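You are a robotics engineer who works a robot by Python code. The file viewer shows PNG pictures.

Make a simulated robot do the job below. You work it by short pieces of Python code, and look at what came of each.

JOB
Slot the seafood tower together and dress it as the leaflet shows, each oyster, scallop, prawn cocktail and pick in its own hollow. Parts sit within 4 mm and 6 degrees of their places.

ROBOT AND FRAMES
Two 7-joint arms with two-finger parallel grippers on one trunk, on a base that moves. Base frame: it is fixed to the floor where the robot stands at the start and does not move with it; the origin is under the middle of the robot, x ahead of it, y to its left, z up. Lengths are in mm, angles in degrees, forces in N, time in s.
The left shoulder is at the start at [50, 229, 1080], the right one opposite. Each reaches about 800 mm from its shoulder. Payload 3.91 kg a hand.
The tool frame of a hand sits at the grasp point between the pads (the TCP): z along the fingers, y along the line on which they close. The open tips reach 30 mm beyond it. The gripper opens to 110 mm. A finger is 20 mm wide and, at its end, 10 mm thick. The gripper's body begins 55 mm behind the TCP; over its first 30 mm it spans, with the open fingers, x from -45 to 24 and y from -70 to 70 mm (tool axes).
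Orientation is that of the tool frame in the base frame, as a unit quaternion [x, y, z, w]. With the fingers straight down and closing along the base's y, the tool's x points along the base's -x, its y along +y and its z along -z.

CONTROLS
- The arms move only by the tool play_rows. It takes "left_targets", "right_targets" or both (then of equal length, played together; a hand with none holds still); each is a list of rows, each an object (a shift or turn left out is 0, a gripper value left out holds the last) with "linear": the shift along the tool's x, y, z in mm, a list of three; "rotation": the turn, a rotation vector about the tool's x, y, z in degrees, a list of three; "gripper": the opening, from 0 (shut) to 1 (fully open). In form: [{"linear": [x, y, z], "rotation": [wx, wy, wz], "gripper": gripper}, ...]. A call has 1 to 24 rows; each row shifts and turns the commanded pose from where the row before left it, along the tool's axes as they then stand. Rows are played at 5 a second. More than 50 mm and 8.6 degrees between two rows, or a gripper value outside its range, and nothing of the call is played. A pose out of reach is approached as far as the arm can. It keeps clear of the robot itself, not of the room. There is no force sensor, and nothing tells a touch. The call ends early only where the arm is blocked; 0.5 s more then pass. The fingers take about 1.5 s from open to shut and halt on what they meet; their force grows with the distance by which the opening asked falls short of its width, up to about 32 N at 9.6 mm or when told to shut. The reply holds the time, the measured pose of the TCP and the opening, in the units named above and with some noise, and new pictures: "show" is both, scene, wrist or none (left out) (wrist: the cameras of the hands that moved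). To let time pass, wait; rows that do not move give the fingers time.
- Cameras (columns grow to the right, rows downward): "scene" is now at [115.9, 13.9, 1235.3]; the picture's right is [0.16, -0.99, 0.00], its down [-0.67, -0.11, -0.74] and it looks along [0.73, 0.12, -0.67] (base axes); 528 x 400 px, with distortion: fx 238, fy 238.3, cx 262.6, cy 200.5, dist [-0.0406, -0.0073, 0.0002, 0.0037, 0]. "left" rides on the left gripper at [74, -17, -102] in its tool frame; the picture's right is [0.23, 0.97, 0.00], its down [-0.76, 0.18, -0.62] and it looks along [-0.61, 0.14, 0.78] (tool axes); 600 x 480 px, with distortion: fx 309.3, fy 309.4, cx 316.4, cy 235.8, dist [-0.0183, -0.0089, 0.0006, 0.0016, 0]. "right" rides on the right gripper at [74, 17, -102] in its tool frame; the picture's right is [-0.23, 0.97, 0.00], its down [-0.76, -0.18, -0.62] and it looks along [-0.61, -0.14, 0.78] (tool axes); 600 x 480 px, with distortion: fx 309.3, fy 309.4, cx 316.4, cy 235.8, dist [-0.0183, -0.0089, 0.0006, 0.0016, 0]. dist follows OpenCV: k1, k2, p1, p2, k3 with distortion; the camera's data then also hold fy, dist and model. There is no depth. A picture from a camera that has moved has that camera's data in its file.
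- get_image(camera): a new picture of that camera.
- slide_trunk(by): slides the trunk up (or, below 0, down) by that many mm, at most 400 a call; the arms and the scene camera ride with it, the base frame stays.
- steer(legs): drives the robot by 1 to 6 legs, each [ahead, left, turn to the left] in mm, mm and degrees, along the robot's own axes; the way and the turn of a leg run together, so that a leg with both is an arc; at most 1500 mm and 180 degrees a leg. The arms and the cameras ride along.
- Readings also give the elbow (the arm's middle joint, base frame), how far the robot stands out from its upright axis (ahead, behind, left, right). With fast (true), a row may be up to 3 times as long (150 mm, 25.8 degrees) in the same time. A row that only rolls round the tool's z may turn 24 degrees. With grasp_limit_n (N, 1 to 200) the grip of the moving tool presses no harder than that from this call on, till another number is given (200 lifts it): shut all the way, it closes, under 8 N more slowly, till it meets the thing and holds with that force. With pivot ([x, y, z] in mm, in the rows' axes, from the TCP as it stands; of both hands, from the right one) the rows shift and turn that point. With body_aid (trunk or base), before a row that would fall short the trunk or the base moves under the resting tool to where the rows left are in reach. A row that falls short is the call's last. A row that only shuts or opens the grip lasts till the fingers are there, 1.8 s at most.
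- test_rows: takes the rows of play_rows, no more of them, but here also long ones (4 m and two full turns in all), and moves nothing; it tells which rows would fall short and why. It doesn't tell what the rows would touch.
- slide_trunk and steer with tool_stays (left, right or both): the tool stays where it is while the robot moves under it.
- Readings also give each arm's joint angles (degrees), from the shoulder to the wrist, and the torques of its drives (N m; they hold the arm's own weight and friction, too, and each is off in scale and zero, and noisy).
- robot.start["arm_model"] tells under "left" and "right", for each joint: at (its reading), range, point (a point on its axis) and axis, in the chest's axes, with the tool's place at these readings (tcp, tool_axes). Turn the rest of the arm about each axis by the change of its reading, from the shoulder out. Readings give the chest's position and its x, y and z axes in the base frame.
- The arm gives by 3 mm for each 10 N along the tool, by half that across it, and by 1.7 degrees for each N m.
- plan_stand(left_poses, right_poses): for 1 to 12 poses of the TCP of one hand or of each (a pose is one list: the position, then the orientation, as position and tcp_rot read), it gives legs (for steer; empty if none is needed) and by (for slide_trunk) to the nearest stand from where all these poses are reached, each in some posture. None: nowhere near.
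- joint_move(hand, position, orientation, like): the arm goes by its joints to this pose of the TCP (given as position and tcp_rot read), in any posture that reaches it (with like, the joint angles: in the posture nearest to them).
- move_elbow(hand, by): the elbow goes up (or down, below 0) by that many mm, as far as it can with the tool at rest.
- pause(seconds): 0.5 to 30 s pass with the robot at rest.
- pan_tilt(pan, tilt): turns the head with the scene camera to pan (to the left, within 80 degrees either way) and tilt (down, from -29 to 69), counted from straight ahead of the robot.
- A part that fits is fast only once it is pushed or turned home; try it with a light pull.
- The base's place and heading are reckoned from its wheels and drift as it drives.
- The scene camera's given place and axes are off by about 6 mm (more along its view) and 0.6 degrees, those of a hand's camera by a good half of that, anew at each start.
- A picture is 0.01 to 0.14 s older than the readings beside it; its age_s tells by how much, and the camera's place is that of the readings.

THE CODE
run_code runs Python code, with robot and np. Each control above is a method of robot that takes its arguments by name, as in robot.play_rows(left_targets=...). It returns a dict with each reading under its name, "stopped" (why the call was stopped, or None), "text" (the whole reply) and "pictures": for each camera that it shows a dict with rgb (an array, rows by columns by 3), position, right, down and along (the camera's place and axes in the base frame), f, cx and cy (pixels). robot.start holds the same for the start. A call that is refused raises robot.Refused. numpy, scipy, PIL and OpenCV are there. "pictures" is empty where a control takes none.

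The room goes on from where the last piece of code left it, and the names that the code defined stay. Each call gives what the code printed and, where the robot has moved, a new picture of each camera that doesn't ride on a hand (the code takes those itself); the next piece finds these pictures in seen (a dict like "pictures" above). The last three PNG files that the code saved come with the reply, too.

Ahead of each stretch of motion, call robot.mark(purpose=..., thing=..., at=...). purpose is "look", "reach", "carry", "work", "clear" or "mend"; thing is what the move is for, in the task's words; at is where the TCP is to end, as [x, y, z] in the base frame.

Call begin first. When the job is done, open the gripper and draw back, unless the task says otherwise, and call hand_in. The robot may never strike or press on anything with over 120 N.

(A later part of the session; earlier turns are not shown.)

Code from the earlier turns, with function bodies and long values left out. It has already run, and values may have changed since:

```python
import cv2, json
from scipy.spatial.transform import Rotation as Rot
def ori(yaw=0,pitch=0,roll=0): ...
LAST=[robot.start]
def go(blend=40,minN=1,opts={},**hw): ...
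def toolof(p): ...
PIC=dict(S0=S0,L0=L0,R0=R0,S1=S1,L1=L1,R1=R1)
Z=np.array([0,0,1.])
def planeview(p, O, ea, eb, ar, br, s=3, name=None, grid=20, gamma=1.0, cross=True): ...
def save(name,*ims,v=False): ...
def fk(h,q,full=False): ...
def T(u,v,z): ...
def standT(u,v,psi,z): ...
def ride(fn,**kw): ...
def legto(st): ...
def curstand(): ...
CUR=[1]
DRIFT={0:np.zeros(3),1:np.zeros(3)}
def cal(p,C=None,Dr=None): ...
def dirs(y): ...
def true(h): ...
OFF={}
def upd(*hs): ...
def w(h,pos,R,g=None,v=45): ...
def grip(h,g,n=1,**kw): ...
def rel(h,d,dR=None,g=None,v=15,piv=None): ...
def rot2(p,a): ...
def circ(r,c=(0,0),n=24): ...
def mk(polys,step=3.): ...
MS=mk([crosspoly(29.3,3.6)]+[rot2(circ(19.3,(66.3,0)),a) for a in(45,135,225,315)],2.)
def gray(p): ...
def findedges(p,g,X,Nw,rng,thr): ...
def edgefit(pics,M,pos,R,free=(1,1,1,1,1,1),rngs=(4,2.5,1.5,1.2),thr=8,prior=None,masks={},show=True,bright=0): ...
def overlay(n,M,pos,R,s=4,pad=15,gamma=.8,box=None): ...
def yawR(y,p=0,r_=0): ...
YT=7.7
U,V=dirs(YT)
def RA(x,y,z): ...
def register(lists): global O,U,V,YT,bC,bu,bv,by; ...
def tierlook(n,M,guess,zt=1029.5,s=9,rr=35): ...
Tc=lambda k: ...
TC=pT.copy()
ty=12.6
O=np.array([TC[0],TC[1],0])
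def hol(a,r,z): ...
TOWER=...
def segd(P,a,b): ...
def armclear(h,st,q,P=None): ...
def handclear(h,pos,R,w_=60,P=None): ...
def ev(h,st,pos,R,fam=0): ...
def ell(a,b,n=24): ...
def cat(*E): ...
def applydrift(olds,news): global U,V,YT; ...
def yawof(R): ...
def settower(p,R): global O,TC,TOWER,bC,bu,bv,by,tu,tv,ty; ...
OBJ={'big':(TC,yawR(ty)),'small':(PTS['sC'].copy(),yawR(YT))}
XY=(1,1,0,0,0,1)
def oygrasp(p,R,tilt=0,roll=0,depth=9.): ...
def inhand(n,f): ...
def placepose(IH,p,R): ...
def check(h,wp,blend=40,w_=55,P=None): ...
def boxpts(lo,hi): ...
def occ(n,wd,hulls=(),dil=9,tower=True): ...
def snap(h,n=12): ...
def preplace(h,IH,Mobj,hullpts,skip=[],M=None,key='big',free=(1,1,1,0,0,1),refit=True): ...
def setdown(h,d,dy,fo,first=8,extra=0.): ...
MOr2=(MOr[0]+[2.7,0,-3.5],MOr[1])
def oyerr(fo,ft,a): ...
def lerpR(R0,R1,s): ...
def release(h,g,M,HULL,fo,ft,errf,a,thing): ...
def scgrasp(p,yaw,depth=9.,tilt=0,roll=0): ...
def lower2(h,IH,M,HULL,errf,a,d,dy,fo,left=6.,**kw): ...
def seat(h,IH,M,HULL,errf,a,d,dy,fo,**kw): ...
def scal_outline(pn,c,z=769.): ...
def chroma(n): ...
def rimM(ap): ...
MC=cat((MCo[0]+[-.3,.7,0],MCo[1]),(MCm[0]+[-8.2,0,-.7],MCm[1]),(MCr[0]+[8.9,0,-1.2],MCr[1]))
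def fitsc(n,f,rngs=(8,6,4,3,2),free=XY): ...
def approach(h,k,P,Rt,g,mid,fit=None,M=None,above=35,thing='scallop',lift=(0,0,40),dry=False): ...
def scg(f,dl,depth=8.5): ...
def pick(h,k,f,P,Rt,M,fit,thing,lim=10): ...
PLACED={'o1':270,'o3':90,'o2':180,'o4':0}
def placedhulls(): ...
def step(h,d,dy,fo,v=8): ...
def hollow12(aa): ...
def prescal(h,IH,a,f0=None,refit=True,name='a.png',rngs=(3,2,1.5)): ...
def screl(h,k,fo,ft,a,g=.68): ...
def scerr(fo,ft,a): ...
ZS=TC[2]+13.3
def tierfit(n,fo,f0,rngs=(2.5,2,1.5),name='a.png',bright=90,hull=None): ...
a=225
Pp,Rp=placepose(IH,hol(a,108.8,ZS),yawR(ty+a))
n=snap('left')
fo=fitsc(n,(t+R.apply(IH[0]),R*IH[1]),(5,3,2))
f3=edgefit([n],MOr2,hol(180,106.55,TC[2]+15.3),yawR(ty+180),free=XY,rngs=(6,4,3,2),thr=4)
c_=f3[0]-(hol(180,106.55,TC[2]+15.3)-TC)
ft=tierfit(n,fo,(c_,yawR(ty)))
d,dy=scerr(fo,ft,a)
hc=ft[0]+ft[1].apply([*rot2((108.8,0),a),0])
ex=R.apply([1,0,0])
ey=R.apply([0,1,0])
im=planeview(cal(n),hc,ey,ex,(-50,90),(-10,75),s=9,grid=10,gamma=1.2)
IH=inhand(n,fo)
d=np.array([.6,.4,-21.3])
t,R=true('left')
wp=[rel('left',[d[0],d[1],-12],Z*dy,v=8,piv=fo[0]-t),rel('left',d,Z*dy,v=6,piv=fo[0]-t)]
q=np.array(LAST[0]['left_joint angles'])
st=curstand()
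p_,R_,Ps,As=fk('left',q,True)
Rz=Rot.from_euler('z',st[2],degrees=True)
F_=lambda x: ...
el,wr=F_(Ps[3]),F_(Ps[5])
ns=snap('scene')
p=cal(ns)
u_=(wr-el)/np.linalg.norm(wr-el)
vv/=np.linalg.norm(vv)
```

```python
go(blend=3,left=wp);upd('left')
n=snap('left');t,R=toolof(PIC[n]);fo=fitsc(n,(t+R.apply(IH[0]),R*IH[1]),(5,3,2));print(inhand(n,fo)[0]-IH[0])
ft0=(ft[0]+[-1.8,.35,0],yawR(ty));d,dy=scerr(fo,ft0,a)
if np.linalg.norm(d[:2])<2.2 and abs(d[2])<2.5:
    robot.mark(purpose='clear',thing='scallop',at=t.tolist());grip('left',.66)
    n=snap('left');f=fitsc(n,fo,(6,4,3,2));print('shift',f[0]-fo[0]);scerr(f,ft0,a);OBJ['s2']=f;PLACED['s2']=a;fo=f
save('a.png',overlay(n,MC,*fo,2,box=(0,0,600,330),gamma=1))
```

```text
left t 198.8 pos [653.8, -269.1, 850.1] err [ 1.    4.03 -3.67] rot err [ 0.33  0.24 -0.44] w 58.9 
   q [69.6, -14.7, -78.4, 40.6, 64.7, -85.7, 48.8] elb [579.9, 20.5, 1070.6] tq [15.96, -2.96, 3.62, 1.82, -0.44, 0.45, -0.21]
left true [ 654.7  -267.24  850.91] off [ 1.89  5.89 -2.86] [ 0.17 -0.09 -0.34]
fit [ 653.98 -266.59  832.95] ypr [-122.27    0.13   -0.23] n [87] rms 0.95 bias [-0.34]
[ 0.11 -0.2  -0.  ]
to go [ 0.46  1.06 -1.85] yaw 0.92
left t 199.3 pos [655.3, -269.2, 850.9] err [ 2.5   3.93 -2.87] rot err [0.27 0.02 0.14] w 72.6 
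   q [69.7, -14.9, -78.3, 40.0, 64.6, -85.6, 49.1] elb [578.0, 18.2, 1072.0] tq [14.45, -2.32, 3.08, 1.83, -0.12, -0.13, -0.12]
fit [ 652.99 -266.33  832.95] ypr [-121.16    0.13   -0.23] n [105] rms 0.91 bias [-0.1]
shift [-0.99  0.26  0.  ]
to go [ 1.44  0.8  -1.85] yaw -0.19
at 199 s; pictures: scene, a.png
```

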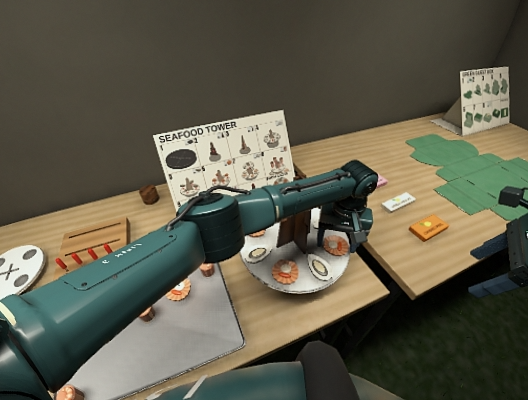

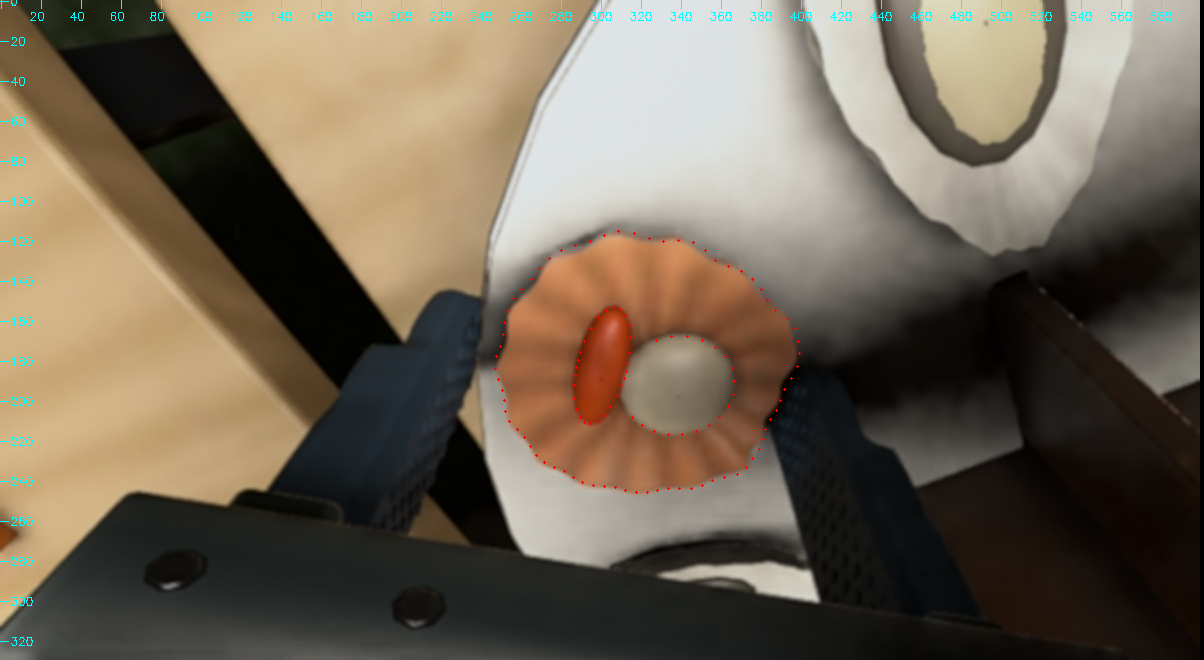

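```python
settower(np.array([708.8,-174.8,817.8]),yawR(13.65))
st=curstand();print('now',np.array(st[:2])@U[:2],np.array(st[:2])@V[:2],st[2]-YT,st[3], LAST[0]['trunk travel left (down, up)'])
print({k:LAST[0][k] for k in LAST[0] if 'stands' in k or 'out' in k})
for u0,v0,ps in((172,-30,-3),(200,0,-5),(200,20,-8),(210,10,-10),(190,10,-5),(200,40,-12)):
    s_=standT(u0,v0,ps,1174)
    P1,R1_=scg(OBJ['s1'],-35);P2,R2_=scgrasp(hol(315,108.8,ZS),ty+315+180-35)
    print((u0,v0,ps),'s1',ev('right',s_,P1,R1_),'| 315',ev('right',s_,P2,R2_))
# small tier from here
ps_,Rs_=OBJ['small'];ys=yawof(Rs_)
for k_,nm in((180,'near'),(270,'right')):
    dv=dirs(ys+k_)[0];Rt=ori(ys+k_,-5,0);G_=ps_+dv*46.9-Z*3;P=G_-Rt.apply([0,0,29]);print(nm,Rt.apply([0,0,1]),Rt.apply([1,0,0]),dv)
    for zt in(1100,1174,1235): print('  ',zt,ev('left',(st[0],st[1],st[2],zt),P,Rt))
for k_ in(180,90):
  dv=dirs(ty+k_)[0];Rt=ori(ty+k_,-5,0)
  for zz in(922.5,1060):
    P=O+dv*46.9+Z*(zz-3)-Rt.apply([0,0,29])
    for zt in(1174,1235,1280): print(k_,zz,zt,ev('left',(st[0],st[1],st[2],zt),P,Rt))
```

```text
now 229.0048822968633 4.382223659262528 -32.34657676580539 1169.8 [-391.0, 112.0]
{"left joints allow a turn about the tool's z of": [220.0, -130.0], 'stands out': [565.0, 295.0, 295.0, 596.0]}
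(172, -30, -3) s1 e   0 m  4 q4  29 q7  -58 arm  157 hand  218 | 315 e   0 m 39 q4  48 q7   91 arm   28 hand   26
(200, 0, -5) s1 e   0 m 13 q4  50 q7  -48 arm  121 hand  218 | 315 e   0 m 39 q4  55 q7   92 arm   29 hand   26
(200, 20, -8) s1 e   0 m 12 q4  50 q7  -51 arm  131 hand  218 | 315 e   0 m 39 q4  48 q7   86 arm   24 hand   26
(210, 10, -10) s1 e   0 m  9 q4  48 q7  -51 arm  131 hand  218 | 315 e   0 m 39 q4  50 q7   88 arm   25 hand   26
(190, 10, -5) s1 e   0 m 14 q4  48 q7  -51 arm  130 hand  218 | 315 e   0 m 39 q4  50 q7   88 arm   25 hand   26
(200, 40, -12) s1 e   0 m 10 q4  47 q7  -55 arm  147 hand  218 | 315 e   0 m 33 q4  35 q7   78 arm   14 hand   26
near [ 0.09  0.01 -1.  ] [0.99 0.13 0.09] [-0.99 -0.13  0.  ]
   1100 e   0 m  6 q4  46 q7  166 arm  623 hand  688
   1174 e   0 m 14 q4  33 q7  158 arm  602 hand  688
   1235 e  10 m 16 q4  18 q7  151 arm  571 hand  688
right [-0.01  0.09 -1.  ] [-0.13  0.99  0.09] [ 0.13 -0.99  0.  ]
   1100 e   0 m 29 q4  31 q7 -100 arm  555 hand  659
   1174 e   8 m 14 q4  16 q7 -107 arm  527 hand  659
   1235 e  36 m 18 q4  20 q7 -105 arm  541 hand  659
180 922.5 1174 e   0 m 29 q4  78 q7  -70 arm   67 hand    9
180 922.5 1235 e   0 m 29 q4  75 q7  -71 arm   67 hand    9
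180 922.5 1280 e   0 m 28 q4  71 q7  -73 arm   67 hand    9
180 1060 1174 e   0 m 22 q4  75 q7  -73 arm  201 hand   49
180 1060 1235 e   0 m 25 q4  78 q7  -71 arm  202 hand   49
180 1060 1280 e   0 m 27 q4  78 q7  -70 arm  202 hand   49
90 922.5 1174 e   0 m  6 q4  87 q7 -166 arm   71 hand    9
90 922.5 1235 e   0 m  6 q4  85 q7 -166 arm   71 hand    9
90 922.5 1280 e   0 m  5 q4  81 q7 -167 arm   71 hand    9
90 1060 1174 e   0 m  5 q4  84 q7 -167 arm  202 hand   49
90 1060 1235 e   0 m  6 q4  87 q7 -166 arm  202 hand   49
90 1060 1280 e   0 m  6 q4  88 q7 -166 arm  202 hand   49
at 199 s; pictures: none, as the robot has not moved
```

```python
STF2=curstand()
OFF['left']=(np.array([1,5.,-4.]),Rot.identity())
wp=[rel('left',[-2,-2,45],v=30),w('left',[590,-190,925],ori(-35)),w('left',[610,60,935],ori(-60))]
robot.mark(purpose='clear',thing='scallop',at=[610,60,935])
if check('left',wp,w_=73): go(left=wp)
tr,Rr=true('right');print(tr,Rr.apply(Z),Rr.apply([1,0,0]))
st0=curstand();F3=standT(195,5,-5,st0[3])
def carried(st0,st1,p,R):
    D=Rot.from_euler('z',st1[2]-st0[2],degrees=True);return D.apply(p-[st0[0],st0[1],0])+[st1[0],st1[1],0],D*R
for s_ in np.linspace(0,1.1,7):
    st1=tuple(np.array(st0)+(np.array(F3)-np.array(st0))*s_);p_,R_=carried(st0,st1,tr,Rr);pl_,Rl_=carried(st0,st1,*true('left'))
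    print(round(s_,2),p_.round(),round(handclear('right',p_,R_,82)),pl_.round())
print(legto(F3))
ns=snap('scene');nr=snap('right');save('a.png',cv2.resize(PIC[ns]['rgb'][140:330,190:400],None,fx=4,fy=4,interpolation=cv2.INTER_CUBIC));save('b.png',PIC[nr]['rgb'])
```

```text
hand [ 30.  34.  15.  31.  45.  61.  80. 108. 140. 168. 181.] 
arm [ 26.  38.  52.  68.  74.  83. 100. 125. 156. 184. 197.] 
margin 8.0 err 0.0 q [ 70.  52. -76. 129.  79. -96.  40.]
11 every row is in reach
left t 202.0 pos [611.6, 58.3, 930.0] err [ 2.6  3.3 -9. ] rot err [-0.17 -0.3  -0.  ] w 73.0 
   q [65.0, 52.0, -73.5, 129.2, 75.5, -96.5, 38.6] elb [634.5, 357.4, 1088.1] tq [10.18, 1.74, 5.53, 1.44, 0.1, -0.15, -0.13]
[ 448.13 -434.89  962.46] [ 0.24  0.21 -0.95] [0.72 0.62 0.31]
0.0 [ 448. -435.  962.] 293 [611.  59. 931.]
0.18 [ 482. -415.  962.] 256 [601.  91. 931.]
0.37 [ 514. -391.  962.] 218 [589. 124. 931.]
0.55 [ 544. -364.  962.] 180 [574. 155. 931.]
0.73 [ 572. -334.  962.] 142 [555. 186. 931.]
0.92 [ 596. -301.  962.] 104 [535. 215. 931.]
1.1 [ 618. -266.  962.] 70 [511. 243. 931.]
[-31.80560586069525, -9.815903751052423, 27.346576765805388]
at 202 s; pictures: scene, a.png, b.png
```

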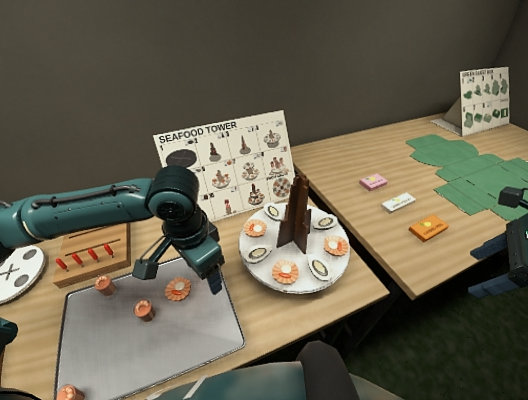

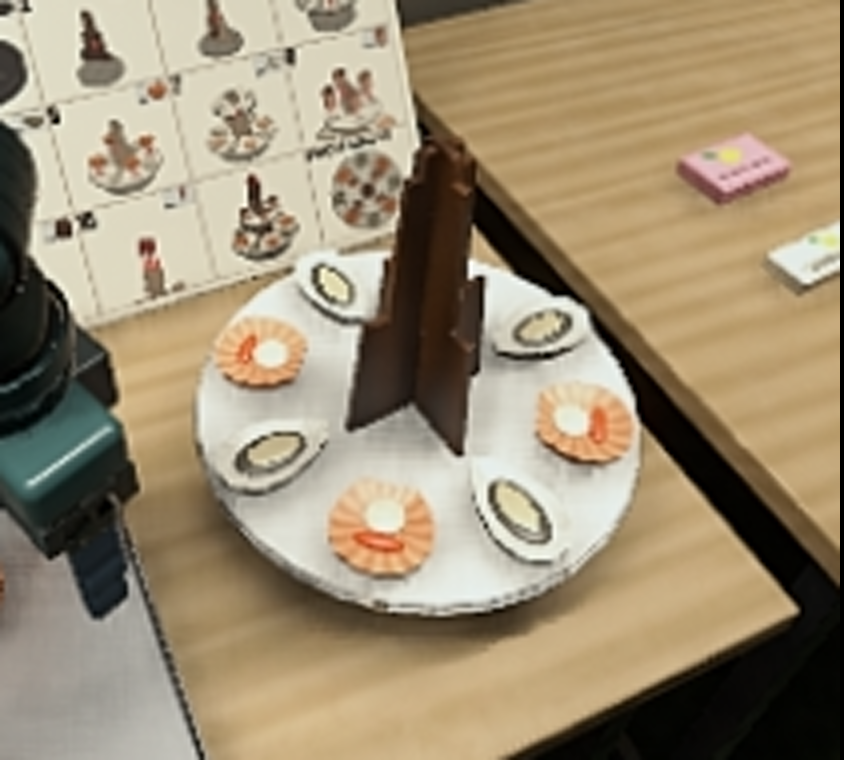

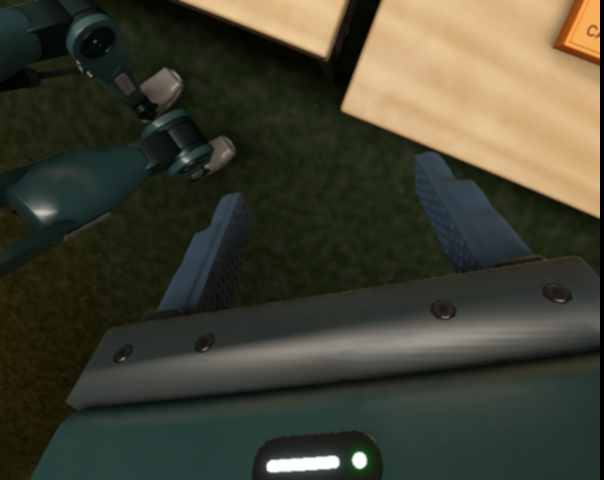

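```python
robot.mark(purpose='reach',thing='scallop',at=[606,-286,962])
r=ride(robot.steer,legs=[legto(F3)]);print(r['stopped'])
CUR[0]+=1;DRIFT[CUR[0]]=np.zeros(3);upd()
nS=snap('scene');nL=snap('left');nR=snap('right')
save('a.png',PIC[nL]['rgb'],PIC[nR]['rgb'])
ks=['s1','s2','s3','s4'];news=[fitsc(nS,OBJ[k],(8,6,4,3,2)) for k in ks]
for k,f in zip(ks,news): print(k,f[0]-OBJ[k][0])
fs=edgefit([nS],MS,*OBJ['small'],free=XY,rngs=(6,4,3,2,1.5),thr=5,bright=100);print(fs[0]-OBJ['small'][0])
save('b.png',*[overlay(nS,MC,*f,6) for f in news],overlay(nS,MS,*fs,4))
```

```text
left t 203.8 pos [526.8, 222.7, 928.8] err [ 0.87  4.11 -9.  ] rot err [ 0.12 -0.4   0.09] w 73.0 
   q [64.9, 52.0, -73.5, 129.2, 75.6, -96.6, 38.7] elb [413.8, 500.3, 1091.3] tq [10.36, 0.67, 5.21, 1.08, 0.03, -0.16, -0.11]
right t 203.8 pos [601.2, -290.7, 963.8] err [ 0.98 -3.2   4.77] rot err [ 0.39 -0.66 -0.24] w 82.1 
   q [103.1, 81.9, -109.4, 114.8, -80.4, 68.1, -35.5] elb [324.9, -495.4, 1179.6] tq [6.67, -1.09, 8.08, 1.1, 0.28, -0.33, 0.1]
[192.7, 35.0, 1.9] [193.5, 31.7, 1171.1] [-391.0, 112.0]
None
left true [528.49 223.69 929.75] off [ 2.55  5.1  -8.05] [-0.03 -0.51  0.07]
right true [ 602.82 -291.75  961.8 ] off [ 2.6  -4.25  2.77] [ 0.15 -0.54 -0.24]
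fit [672.94 136.05 771.  ] ypr [150.85   0.     0.  ] n [118] rms 0.36 bias [-0.36]
fit [ 645.13 -274.01  832.95] ypr [-122.66    0.13   -0.23] n [118] rms 0.5 bias [-0.27]
fit [ 610.92 -123.51  832.7 ] ypr [146.48  -0.03   0.09] n [117] rms 0.31 bias [-0.19]
fit [762.56 -89.23 832.5 ] ypr [60.74 -0.01 -0.18] n [118] rms 0.51 bias [-0.19]
s1 [-0.06 -6.95  0.  ]
s2 [-7.86 -7.68  0.  ]
s3 [-6.21 -5.87  0.  ]
s4 [-1.44 -7.46  0.  ]
fit [831.98 631.65 771.63] ypr [-4.01  0.    0.  ] n [70] rms 0.86 bias [0.83]
[-8.79  7.42  0.  ]
at 204 s; pictures: scene, a.png, b.png
```

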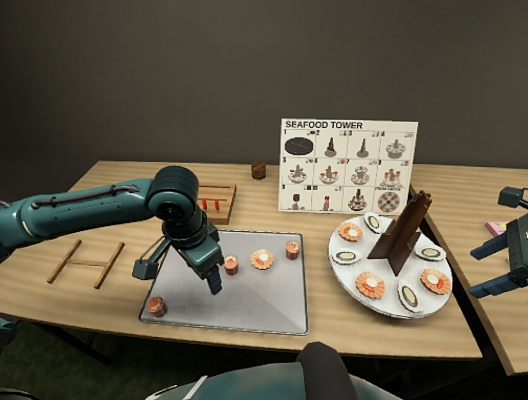

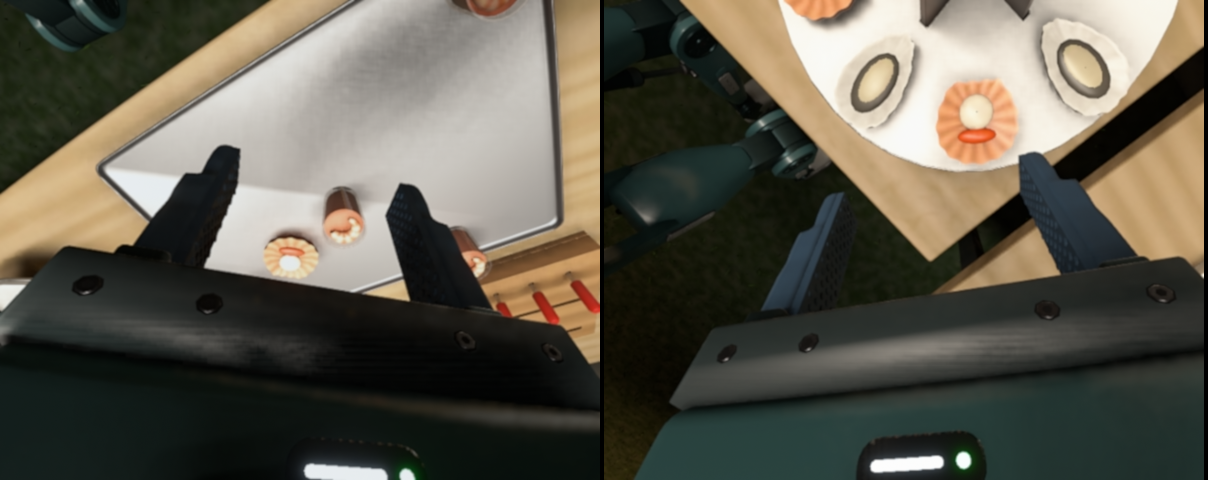

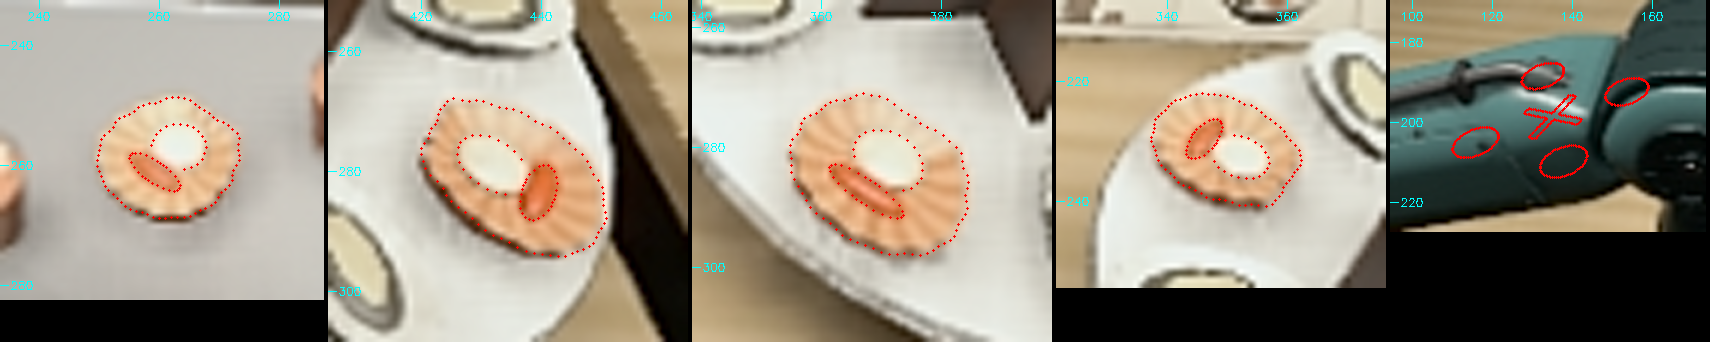

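```python
olds=[hol(225,108.8,0),hol(135,108.8,0),hol(45,108.8,0),OBJ['s1'][0]];nw=[news[1][0],news[2][0],news[3][0],news[0][0]]
applydrift(olds,nw);print(TC,ty)
fo2=fitsc(nR,(hol(225,108.8,TC[2]+13.5),yawR(ty+225)))
fa=edgefit([nR],MOr2,hol(180,106.55,TC[2]+15.3),yawR(ty+180),free=XY,rngs=(6,4,3,2),thr=4)
fb_=edgefit([nR],MOr2,hol(270,106.55,TC[2]+15.3),yawR(ty+270),free=XY,rngs=(6,4,3,2),thr=4)
ft=edgefit([nR],rimM(148.2),*OBJ['big'],free=(1,1,0,0,0,0),rngs=(5,3,2),thr=10,bright=150,masks={0:occ(nR,82,placedhulls(),dil=3)})
scerr(fo2,ft,225);oyerr(fa,ft,180);oyerr(fb_,ft,270)
save('a.png',overlay(nR,rimM(148.2),*ft,3,box=(150,0,600,220),gamma=1))
OBJ['s1']=fitsc(nL,news[0])
P,Rt=scg(OBJ['s1'],-35);print(P,yawof(OBJ['s1'][1])+145)
OFF['right']=(np.array([1.,-4.,0.]),Rot.identity())
t0,R0_=true('right')
wp=[w('right',[560,-170,930],lerpR(R0_,Rt,.35),.70),w('right',[620,40,885],lerpR(R0_,Rt,.85)),w('right',P+[-10,-15,72],Rt),w('right',P+Z*35,Rt,v=30)]
print(check('right',wp,w_=80))
```

```text
drift [-0.72 -6.89 -0.95]
[ 703.51 -181.8   817.8 ] 12.696331324274865
fit [ 648.27 -275.56  831.3 ] ypr [-119.16    0.      0.  ] n [114] rms 0.78 bias [0.31]
fit [ 604.16 -206.21  833.1 ] ypr [-166.57    0.      0.  ] n [40] rms 0.17 bias [0.84]
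fit [ 729.77 -285.16  833.1 ] ypr [-77.5   0.    0. ] n [40] rms 0.22 bias [1.01]
fit [ 705.52 -181.9   817.8 ] ypr [12.7  0.   0. ] n [31] rms 0.42 bias [1.68]
to go [-0.88  1.7  -0.2 ] yaw -3.14
to go [-2.58  0.89 -0.3 ] yaw -0.73
to go [-0.83 -0.69 -0.3 ] yaw 0.19
fit [674.29 136.13 771.  ] ypr [148.65   0.     0.  ] n [116] rms 0.62 bias [-0.68]
[674.29 136.13 791.  ] 293.65045698442464
hand [ 70.  39.  37.  53.  66.  85. 104. 129. 161. 189. 215. 222. 225.] 
arm [157. 131. 107.  90.  82.  90. 103. 104. 106. 112. 123. 126. 128.] 
margin 13.0 err 0.0 q [  79.  -10. -107.   54.  -90.   72.  -46.]
13 every row is in reach
True
at 204 s; pictures: scene, a.png
```

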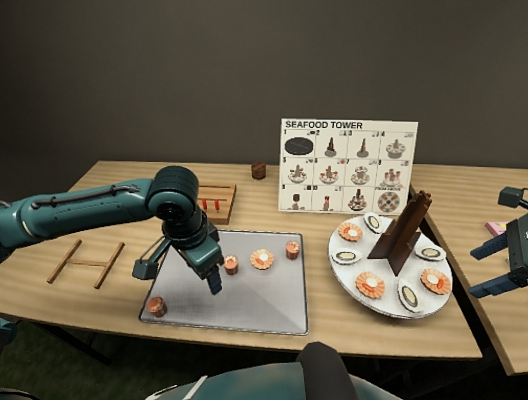

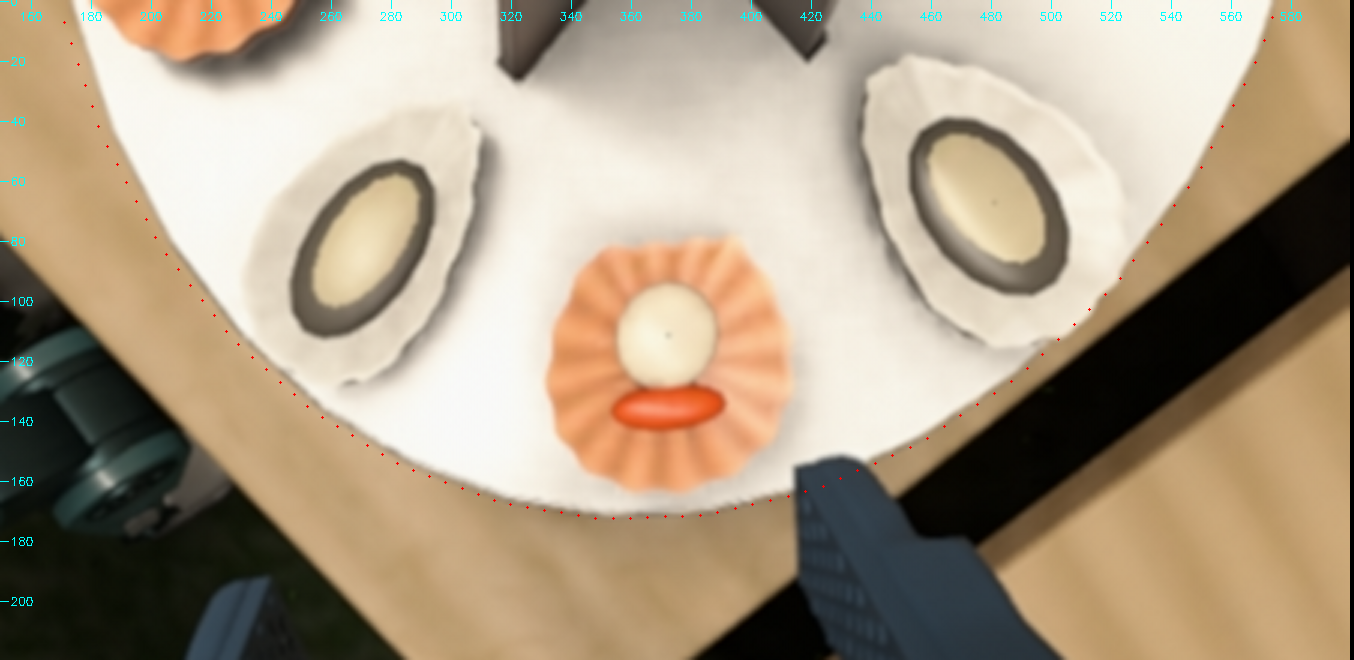

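```python
settower(np.array([706.5,-182.3,817.8]),yawR(12.9))
robot.mark(purpose='reach',thing='scallop',at=P.tolist())
wp=[w('right',[548,-190,935],lerpR(R0_,Rt,.35),.70),w('right',[612,40,885],lerpR(R0_,Rt,.85)),w('right',P+[-10,-15,72],Rt),w('right',P+Z*35,Rt,v=30)]
if check('right',wp,w_=80):
    go(right=wp);upd('right');n=snap('right');f=fitsc(n,OBJ['s1']);print(f[0]-OBJ['s1'][0]);save('a.png',overlay(n,MC,*f,2,box=(0,0,600,400),gamma=1))
```

```text
hand [ 74.  49.  52.  61.  76.  92. 111. 135. 165. 191. 216. 223. 226.] 
arm [161. 140. 119.  99.  90.  98. 109. 109. 109. 114. 125. 128. 131.] 
margin 13.0 err 0.0 q [  79.  -10. -106.   54.  -90.   72.  -46.]
13 every row is in reach
right t 206.8 pos [678.4, 138.7, 836.3] err [ 5.11 -1.43 10.3 ] rot err [ 0.26 -0.44 -0.14] w 76.7 
   q [80.8, -9.3, -107.4, 54.4, -88.5, 71.4, -46.6] elb [546.9, -116.6, 1119.7] tq [13.93, -0.08, 6.27, 0.91, -0.04, -0.07, 0.11]
right true [679.3  137.73 834.8 ] off [ 6.02 -2.4   8.8 ] [ 0.17 -0.49 -0.24]
fit [674.48 134.64 771.  ] ypr [147.4   0.    0. ] n [113] rms 0.84 bias [0.26]
[ 0.2  -1.49  0.  ]
at 207 s; pictures: scene, a.png
```

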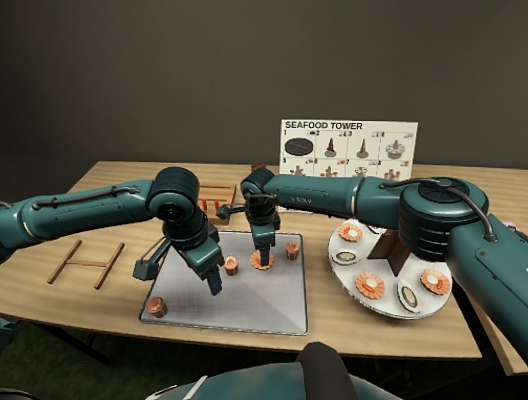

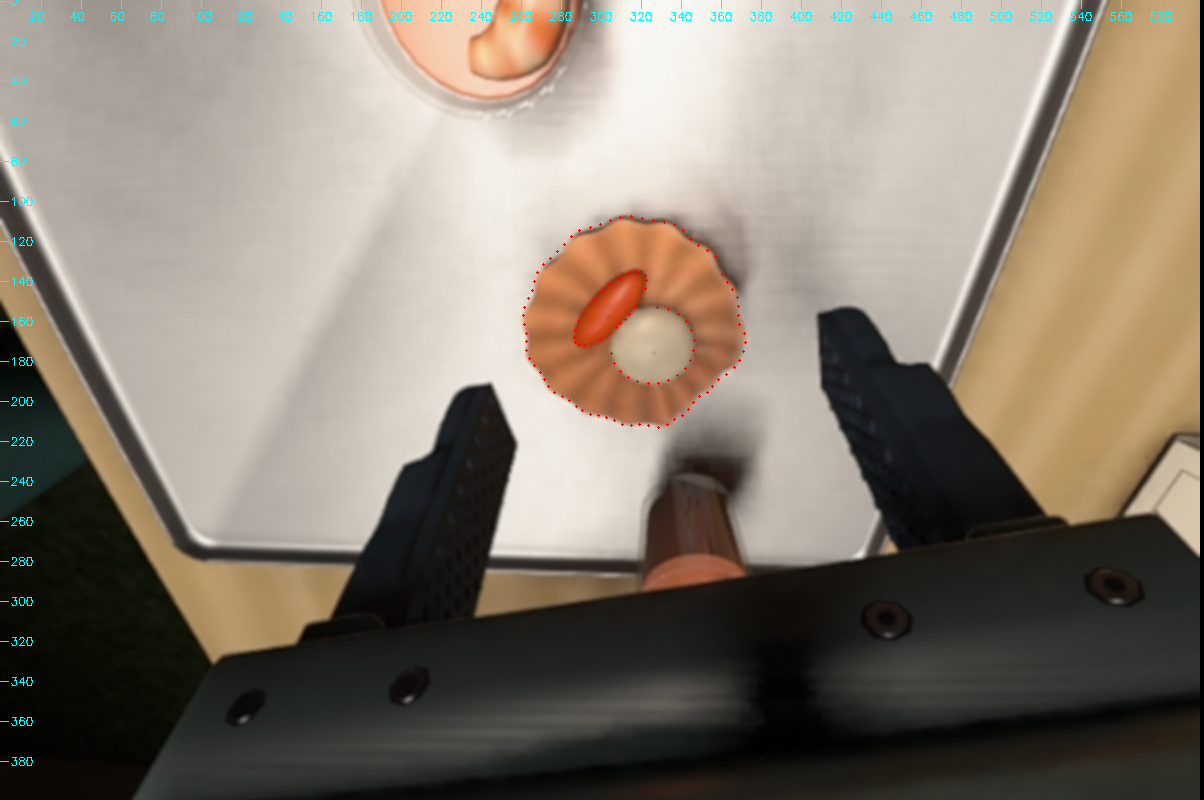

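```python
P,Rt=scg(f,-35);OFF['right']=(np.array([5.5,-2.4,8.8]),OFF['right'][1])
IH=pick('right','s1',f,P,Rt,MC,fitsc,'scallop')
a=315;ZS=TC[2]+13.5;Pp,Rp=placepose(IH,hol(a,108.8,ZS),yawR(ty+a));print(Pp)
OFF['right']=(np.array([4,-3.,7.]),OFF['right'][1])
y0=yawof(f[1])+145-360
wp=[rel('right',[0,0,80],v=35),w('right',[590,0,890],ori(y0-50)),w('right',[550,-190,895],ori(y0-95)),w('right',[650,-335,895],ori(y0-135)),w('right',Pp+[-12,-45,42],lerpR(ori(y0-135),Rp,.9)),w('right',Pp+Z*24,Rp,v=20)]
ok=check('right',wp,w_=63,blend=60);print(ok)
```

```text
right t 208.2 pos [674.6, 135.8, 788.9] err [ 5.62 -1.24  6.7 ] rot err [ 0.45 -0.68 -0.21] w 76.7 
   q [75.5, -11.0, -109.7, 49.6, -90.5, 67.7, -47.5] elb [535.1, -108.3, 1091.6] tq [13.76, -0.98, 6.08, 0.89, 0.03, -0.02, 0.18]
right true [674.71 134.45 787.23] off [ 5.72 -2.58  5.03] [ 0.28 -0.82 -0.02]
aim [674.48 134.64 791.  ]
right t 209.6 pos [674.6, 135.8, 788.8] err [ 5.62 -1.24  6.6 ] rot err [ 0.49 -0.84 -0.21] w 61.0 
   q [75.5, -10.9, -109.7, 49.6, -90.5, 67.6, -47.5] elb [535.1, -108.3, 1091.6] tq [13.74, -1.0, 6.32, 0.87, 0.06, 0.06, 0.13]
fit [674.43 135.23 771.  ] ypr [147.96   0.     0.  ] n [94] rms 1.03 bias [0.35]
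IH [ 0.84 -0.1  16.13] [ -35.33    0.24 -179.71]
[ 798.35 -239.35  847.43]
hand [222. 224. 216. 205. 184. 166. 152. 132. 116. 105.  89.  83.  54.  31.  13.  29.  53.  54.  62.  57.  46.  39.  42.  48.  44.  39.  26.  23.] 
arm [130. 131. 126. 120. 114. 111. 109. 109. 109. 110. 104.  91.  81.  75.  72.  73.  78.  85.  85.  79.  68.  55.  47.  47.  48.  42.  36.  31.] 
margin 13.0 err 0.0 q [  83.   32. -102.   54.  -85.   75.   91.]
28 every row is in reach
True
at 210 s; pictures: scene, a.png
```

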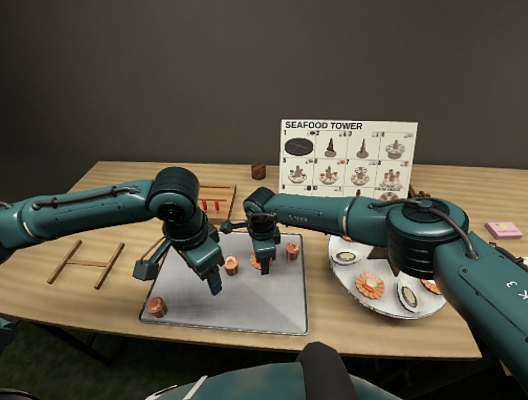

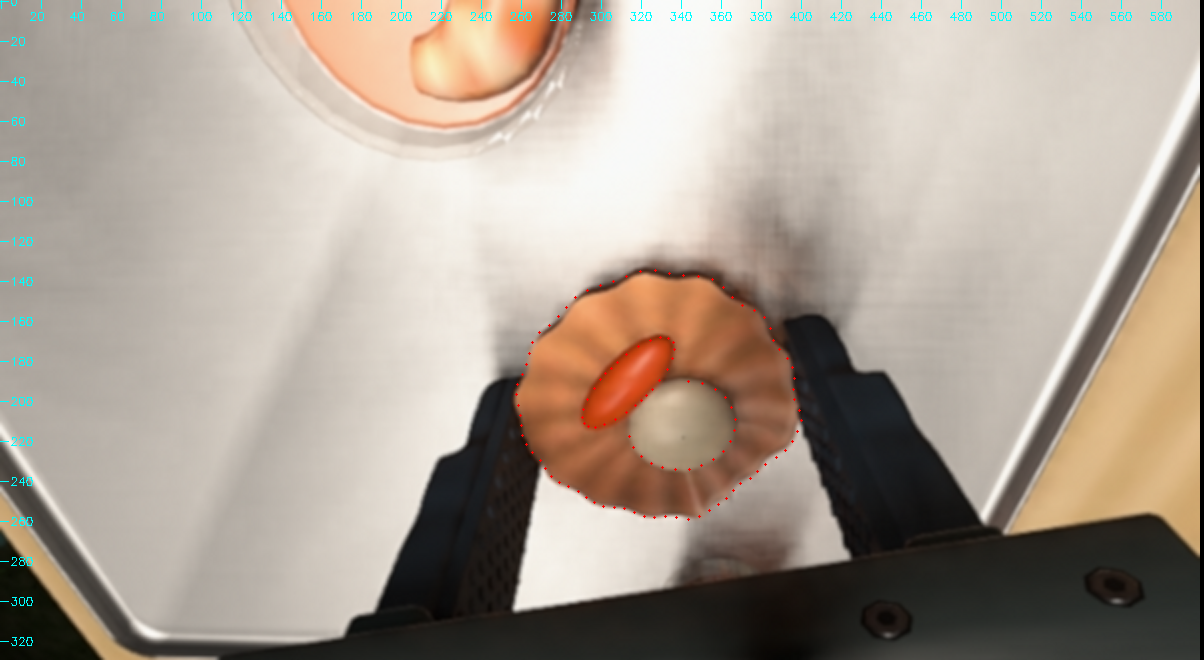

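```python
wp=[rel('right',[0,0,80],v=35),w('right',[575,0,890],ori(y0-50)),w('right',[520,-190,895],ori(y0-95)),w('right',[650,-340,895],ori(y0-135)),w('right',Pp+[-8,-48,42],lerpR(ori(y0-135),Rp,.9)),w('right',Pp+Z*26,Rp,v=20)]
if check('right',wp,w_=63,blend=60):
    robot.mark(purpose='carry',thing='scallop',at=Pp.tolist())
    go(blend=60,right=wp);upd('right')
    n=snap('right');t,R=toolof(PIC[n]);fo=fitsc(n,(t+R.apply(IH[0]),R*IH[1]),(5,3,2));print(inhand(n,fo)[0]-IH[0])
    f3=edgefit([n],MOr2,hol(270,106.55,TC[2]+15.3),yawR(ty+270),free=XY,rngs=(8,6,4,3,2),thr=4);c_=f3[0]-(hol(270,106.55,TC[2]+15.3)-TC);print('centre from oyster',c_)
    ft=tierfit(n,fo,(c_,yawR(ty)));d,dy=scerr(fo,ft,a)
```

```text
hand [222. 224. 216. 205. 185. 168. 155. 137. 125. 118. 106.  97.  75.  53.  39.  43.  64.  60.  68.  62.  50.  42.  46.  52.  47.  41.  28.  23.] 
arm [130. 131. 126. 120. 115. 112. 112. 113. 115. 119. 119. 110. 102.  98.  94.  89.  89.  94.  92.  83.  72.  58.  50.  52.  52.  45.  37.  32.] 
margin 13.0 err 0.0 q [  84.   32. -103.   54.  -85.   75.   91.]
28 every row is in reach
right t 216.9 pos [799.2, -237.7, 874.8] err [ 4.85 -1.35  8.37] rot err [ 0.36 -0.6  -0.41] w 61.0 
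   q [89.6, 31.0, -113.1, 54.0, -76.0, 71.7, 90.2] elb [528.3, -328.2, 1159.5] tq [15.94, 1.18, 6.37, -0.3, -0.05, 0.0, 0.19]
right true [ 798.57 -240.35  872.8 ] off [ 4.22 -4.01  6.38] [ 0.3  -0.62 -0.25]
fit [ 798.59 -241.23  856.68] ypr [-30.66   0.19  -0.09] n [81] rms 0.99 bias [-0.04]
[0.02 0.27 0.  ]
fit [ 728.3 -284.1  833.1] ypr [-77.61   0.     0.  ] n [38] rms 0.33 bias [1.66]
centre from oyster [ 704.51 -180.24  817.8 ]
fit [ 703.94 -180.19  817.78] ypr [12.88  0.    0.  ] n [37] rms 0.23 bias [0.24]
to go [ -2.49   3.2  -25.6 ] yaw -1.46
at 217 s; pictures: scene, a.png
```

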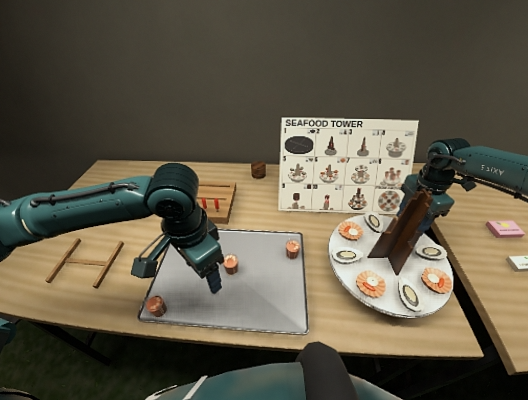

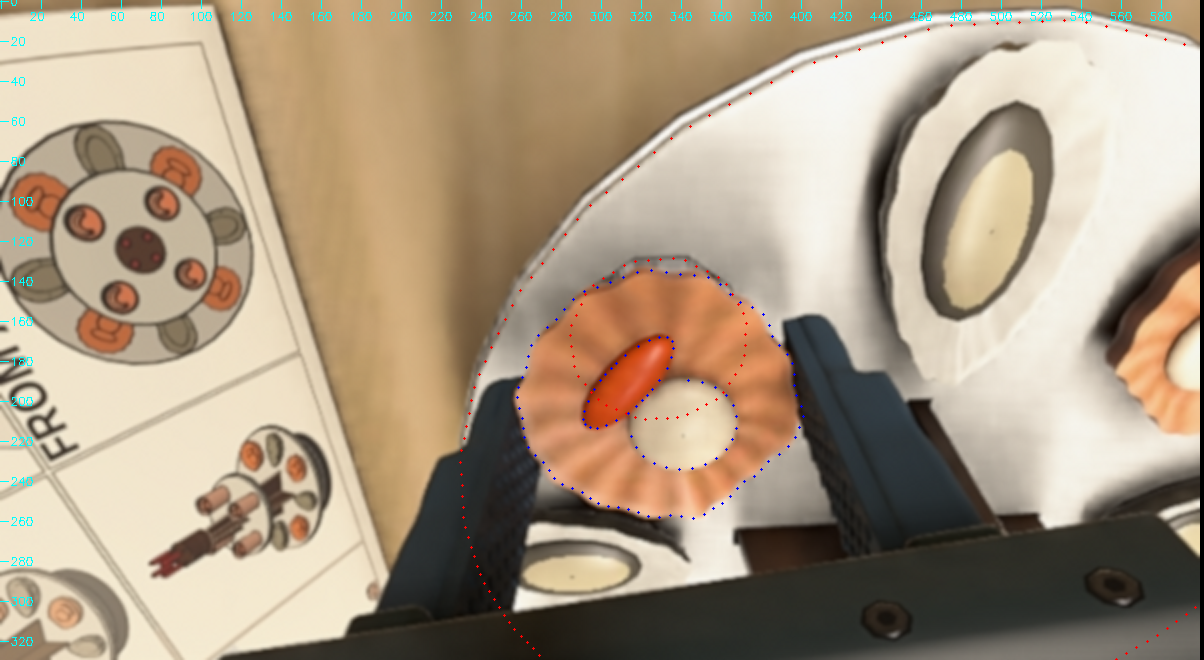

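```python
def holview(n,ft,a,name='a.png'):
    hc=ft[0]+ft[1].apply([*rot2((108.8,0),a),0]);t,R=toolof(PIC[n]);ex=R.apply([1,0,0]);ey=R.apply([0,1,0]);ex[2]=ey[2]=0
    im=planeview(cal(n),hc,ey,ex,(-45,45),(-5,45),s=12,grid=10,gamma=1.2)
    for q in circ(25.2,n=36): cv2.circle(im,(int((q[0]+45)*12),int((45-q[1])*12)),2,(255,0,0),-1)
    save(name,im);print(ex,ey)
holview(n,ft,a);nLeaf=n
up=(T(1045,0,1016)-T(895,0,750));up/=np.linalg.norm(up);cen=T(895,-200,750)+(-V)*155+up*47
save('b.png',planeview(cal(n),cen,-V,up,(-150,50),(-50,60),s=8,grid=0))
```

```text
[ 0.38 -0.92  0.  ] [-0.92 -0.38  0.  ]
at 217 s; pictures: a.png, b.png
```

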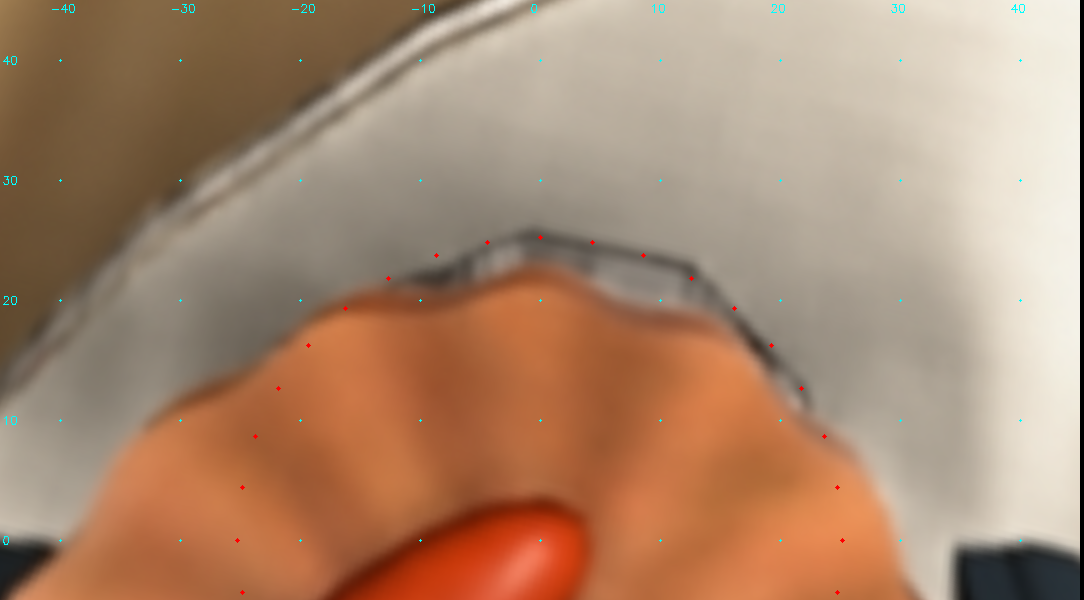

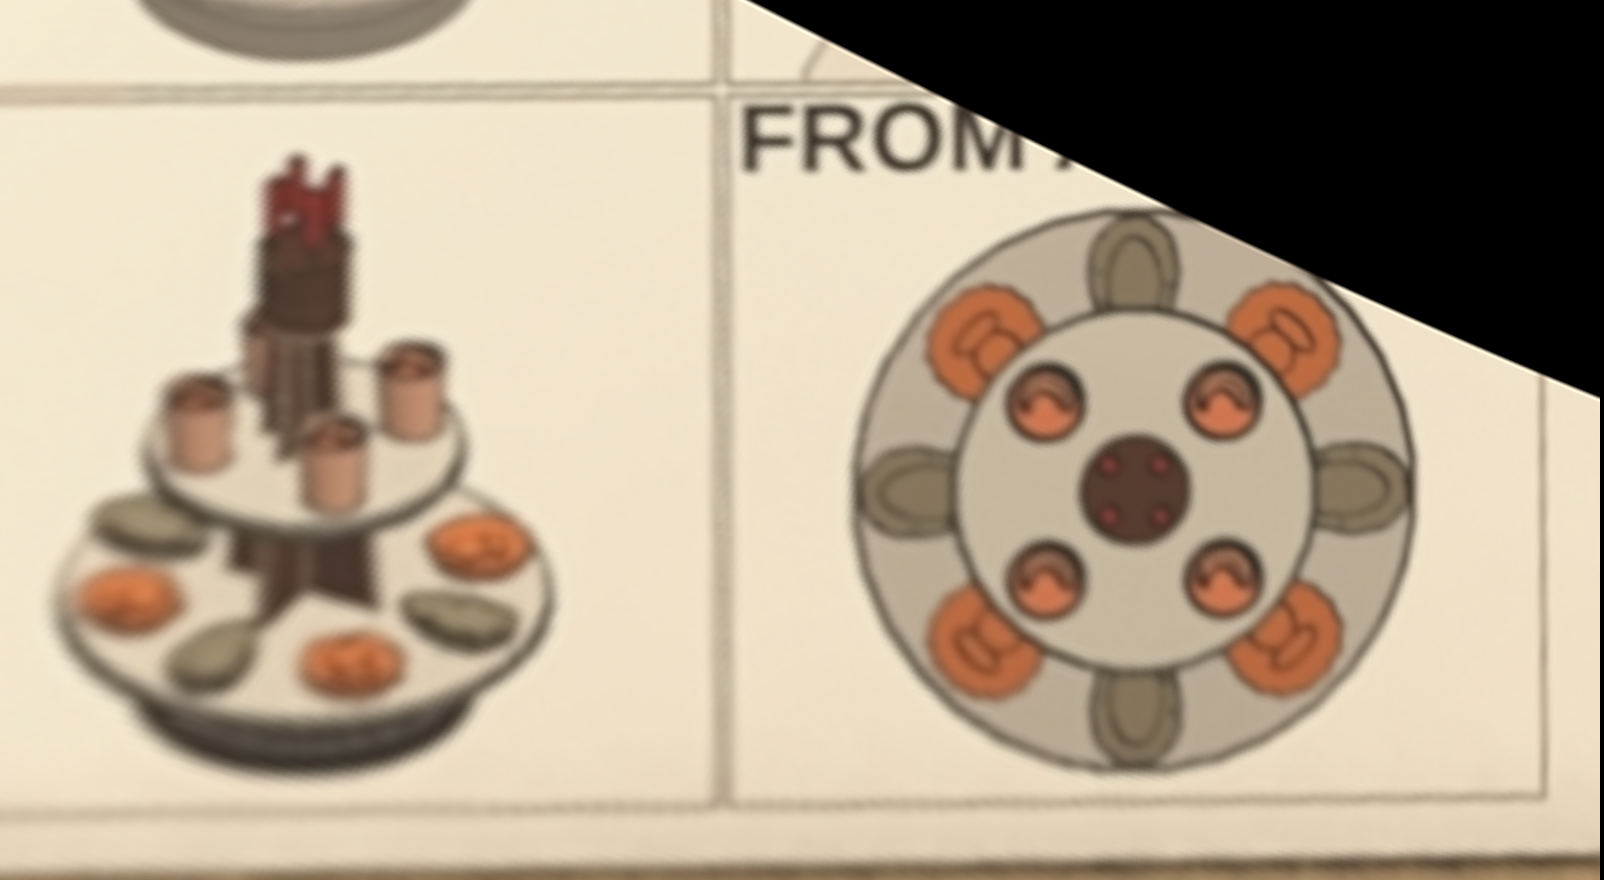

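```python
IH=inhand(n,fo)
step('right',np.array([-2.7,2.6,-17.]),dy,fo,v=12)
n,fo,ft,d,dy=prescal('right',IH,a,ft)
```

```text
right t 217.7 pos [794.7, -236.6, 856.7] err [ 3.03 -2.85  7.27] rot err [ 0.34 -0.61 -0.19] w 61.0 
   q [88.0, 30.9, -113.4, 54.3, -76.6, 69.9, 92.2] elb [531.7, -330.3, 1152.1] tq [15.54, 0.62, 6.4, -0.58, 0.05, 0.12, 0.14]
right true [ 795.32 -237.78  856.41] off [ 3.65 -4.03  6.98] [ 0.44 -0.63 -0.2 ]
fit [ 795.41 -238.6   840.28] ypr [-32.09   0.27   0.04] n [93] rms 0.9 bias [-0.21]
slip [ 0.02 -0.09 -0.  ] -0.0
fit [ 704.75 -179.98  817.78] ypr [12.87  0.    0.  ] n [30] rms 0.27 bias [-0.08]
to go [ 1.47  0.75 -9.2 ] yaw -0.04
at 218 s; pictures: scene, a.png
```

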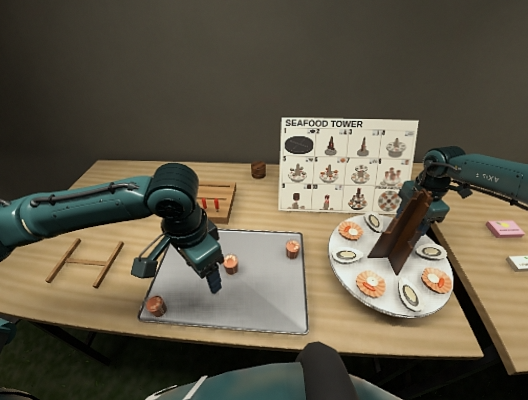

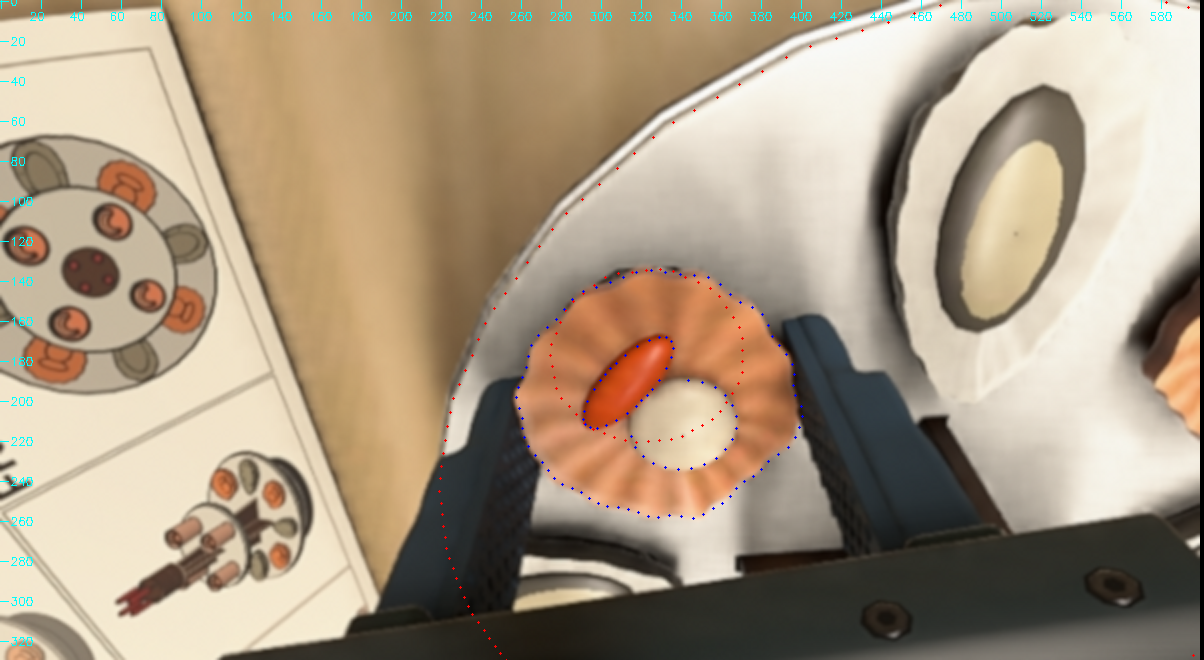

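```python
d=d+[-.2,-.6,1.0]
go(blend=1,right=[rel('right',[d[0],d[1],-3],v=4),rel('right',d,v=4)]);upd('right')
n,fo,ft,d,dy=prescal('right',IH,a,ft)
if np.linalg.norm(d[:2])<2.2 and abs(d[2])<2.5: screl('right','s1',fo,ft,a)
```

```text
right t 218.8 pos [796.8, -236.3, 850.6] err [ 3.85 -2.7   9.37] rot err [ 0.21 -0.8  -0.09] w 61.0 
   q [87.0, 30.2, -113.2, 52.9, -76.6, 69.2, 91.6] elb [531.3, -324.6, 1142.7] tq [14.19, 1.3, 5.45, 0.37, 0.17, 0.4, 0.18]
right true [ 797.5  -237.87  848.13] off [ 4.55 -4.27  6.91] [ 0.35 -0.86 -0.09]
fit [ 797.65 -238.81  832.01] ypr [-31.85   0.02   0.08] n [97] rms 0.9 bias [-0.23]
slip [ 0.1  -0.06 -0.  ] 0.1
fit [ 704.82 -180.95  817.77] ypr [12.89  0.    0.  ] n [26] rms 0.34 bias [-0.]
to go [-0.68  0.01 -0.93] yaw -0.26
right t 219.4 pos [795.5, -235.3, 850.2] err [ 2.55 -1.7   8.97] rot err [ 0.21 -0.8  -0.09] w 74.4 
   q [87.0, 30.4, -113.3, 53.3, -76.7, 69.1, 91.7] elb [528.0, -326.5, 1141.4] tq [15.03, 0.98, 6.22, -0.09, -0.02, -0.42, 0.15]
fit [ 796.36 -238.51  832.01] ypr [-31.9    0.02   0.08] n [109] rms 0.85 bias [-0.08]
shift on release [-1.29  0.29  0.  ]
fit [ 700.6  -188.85  817.77] ypr [12.9  0.   0. ] n [10] rms 0.6 bias [-0.]
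to go [-3.6  -8.17 -0.93] yaw -0.21
at 219 s; pictures: scene, a.png, b.png
```

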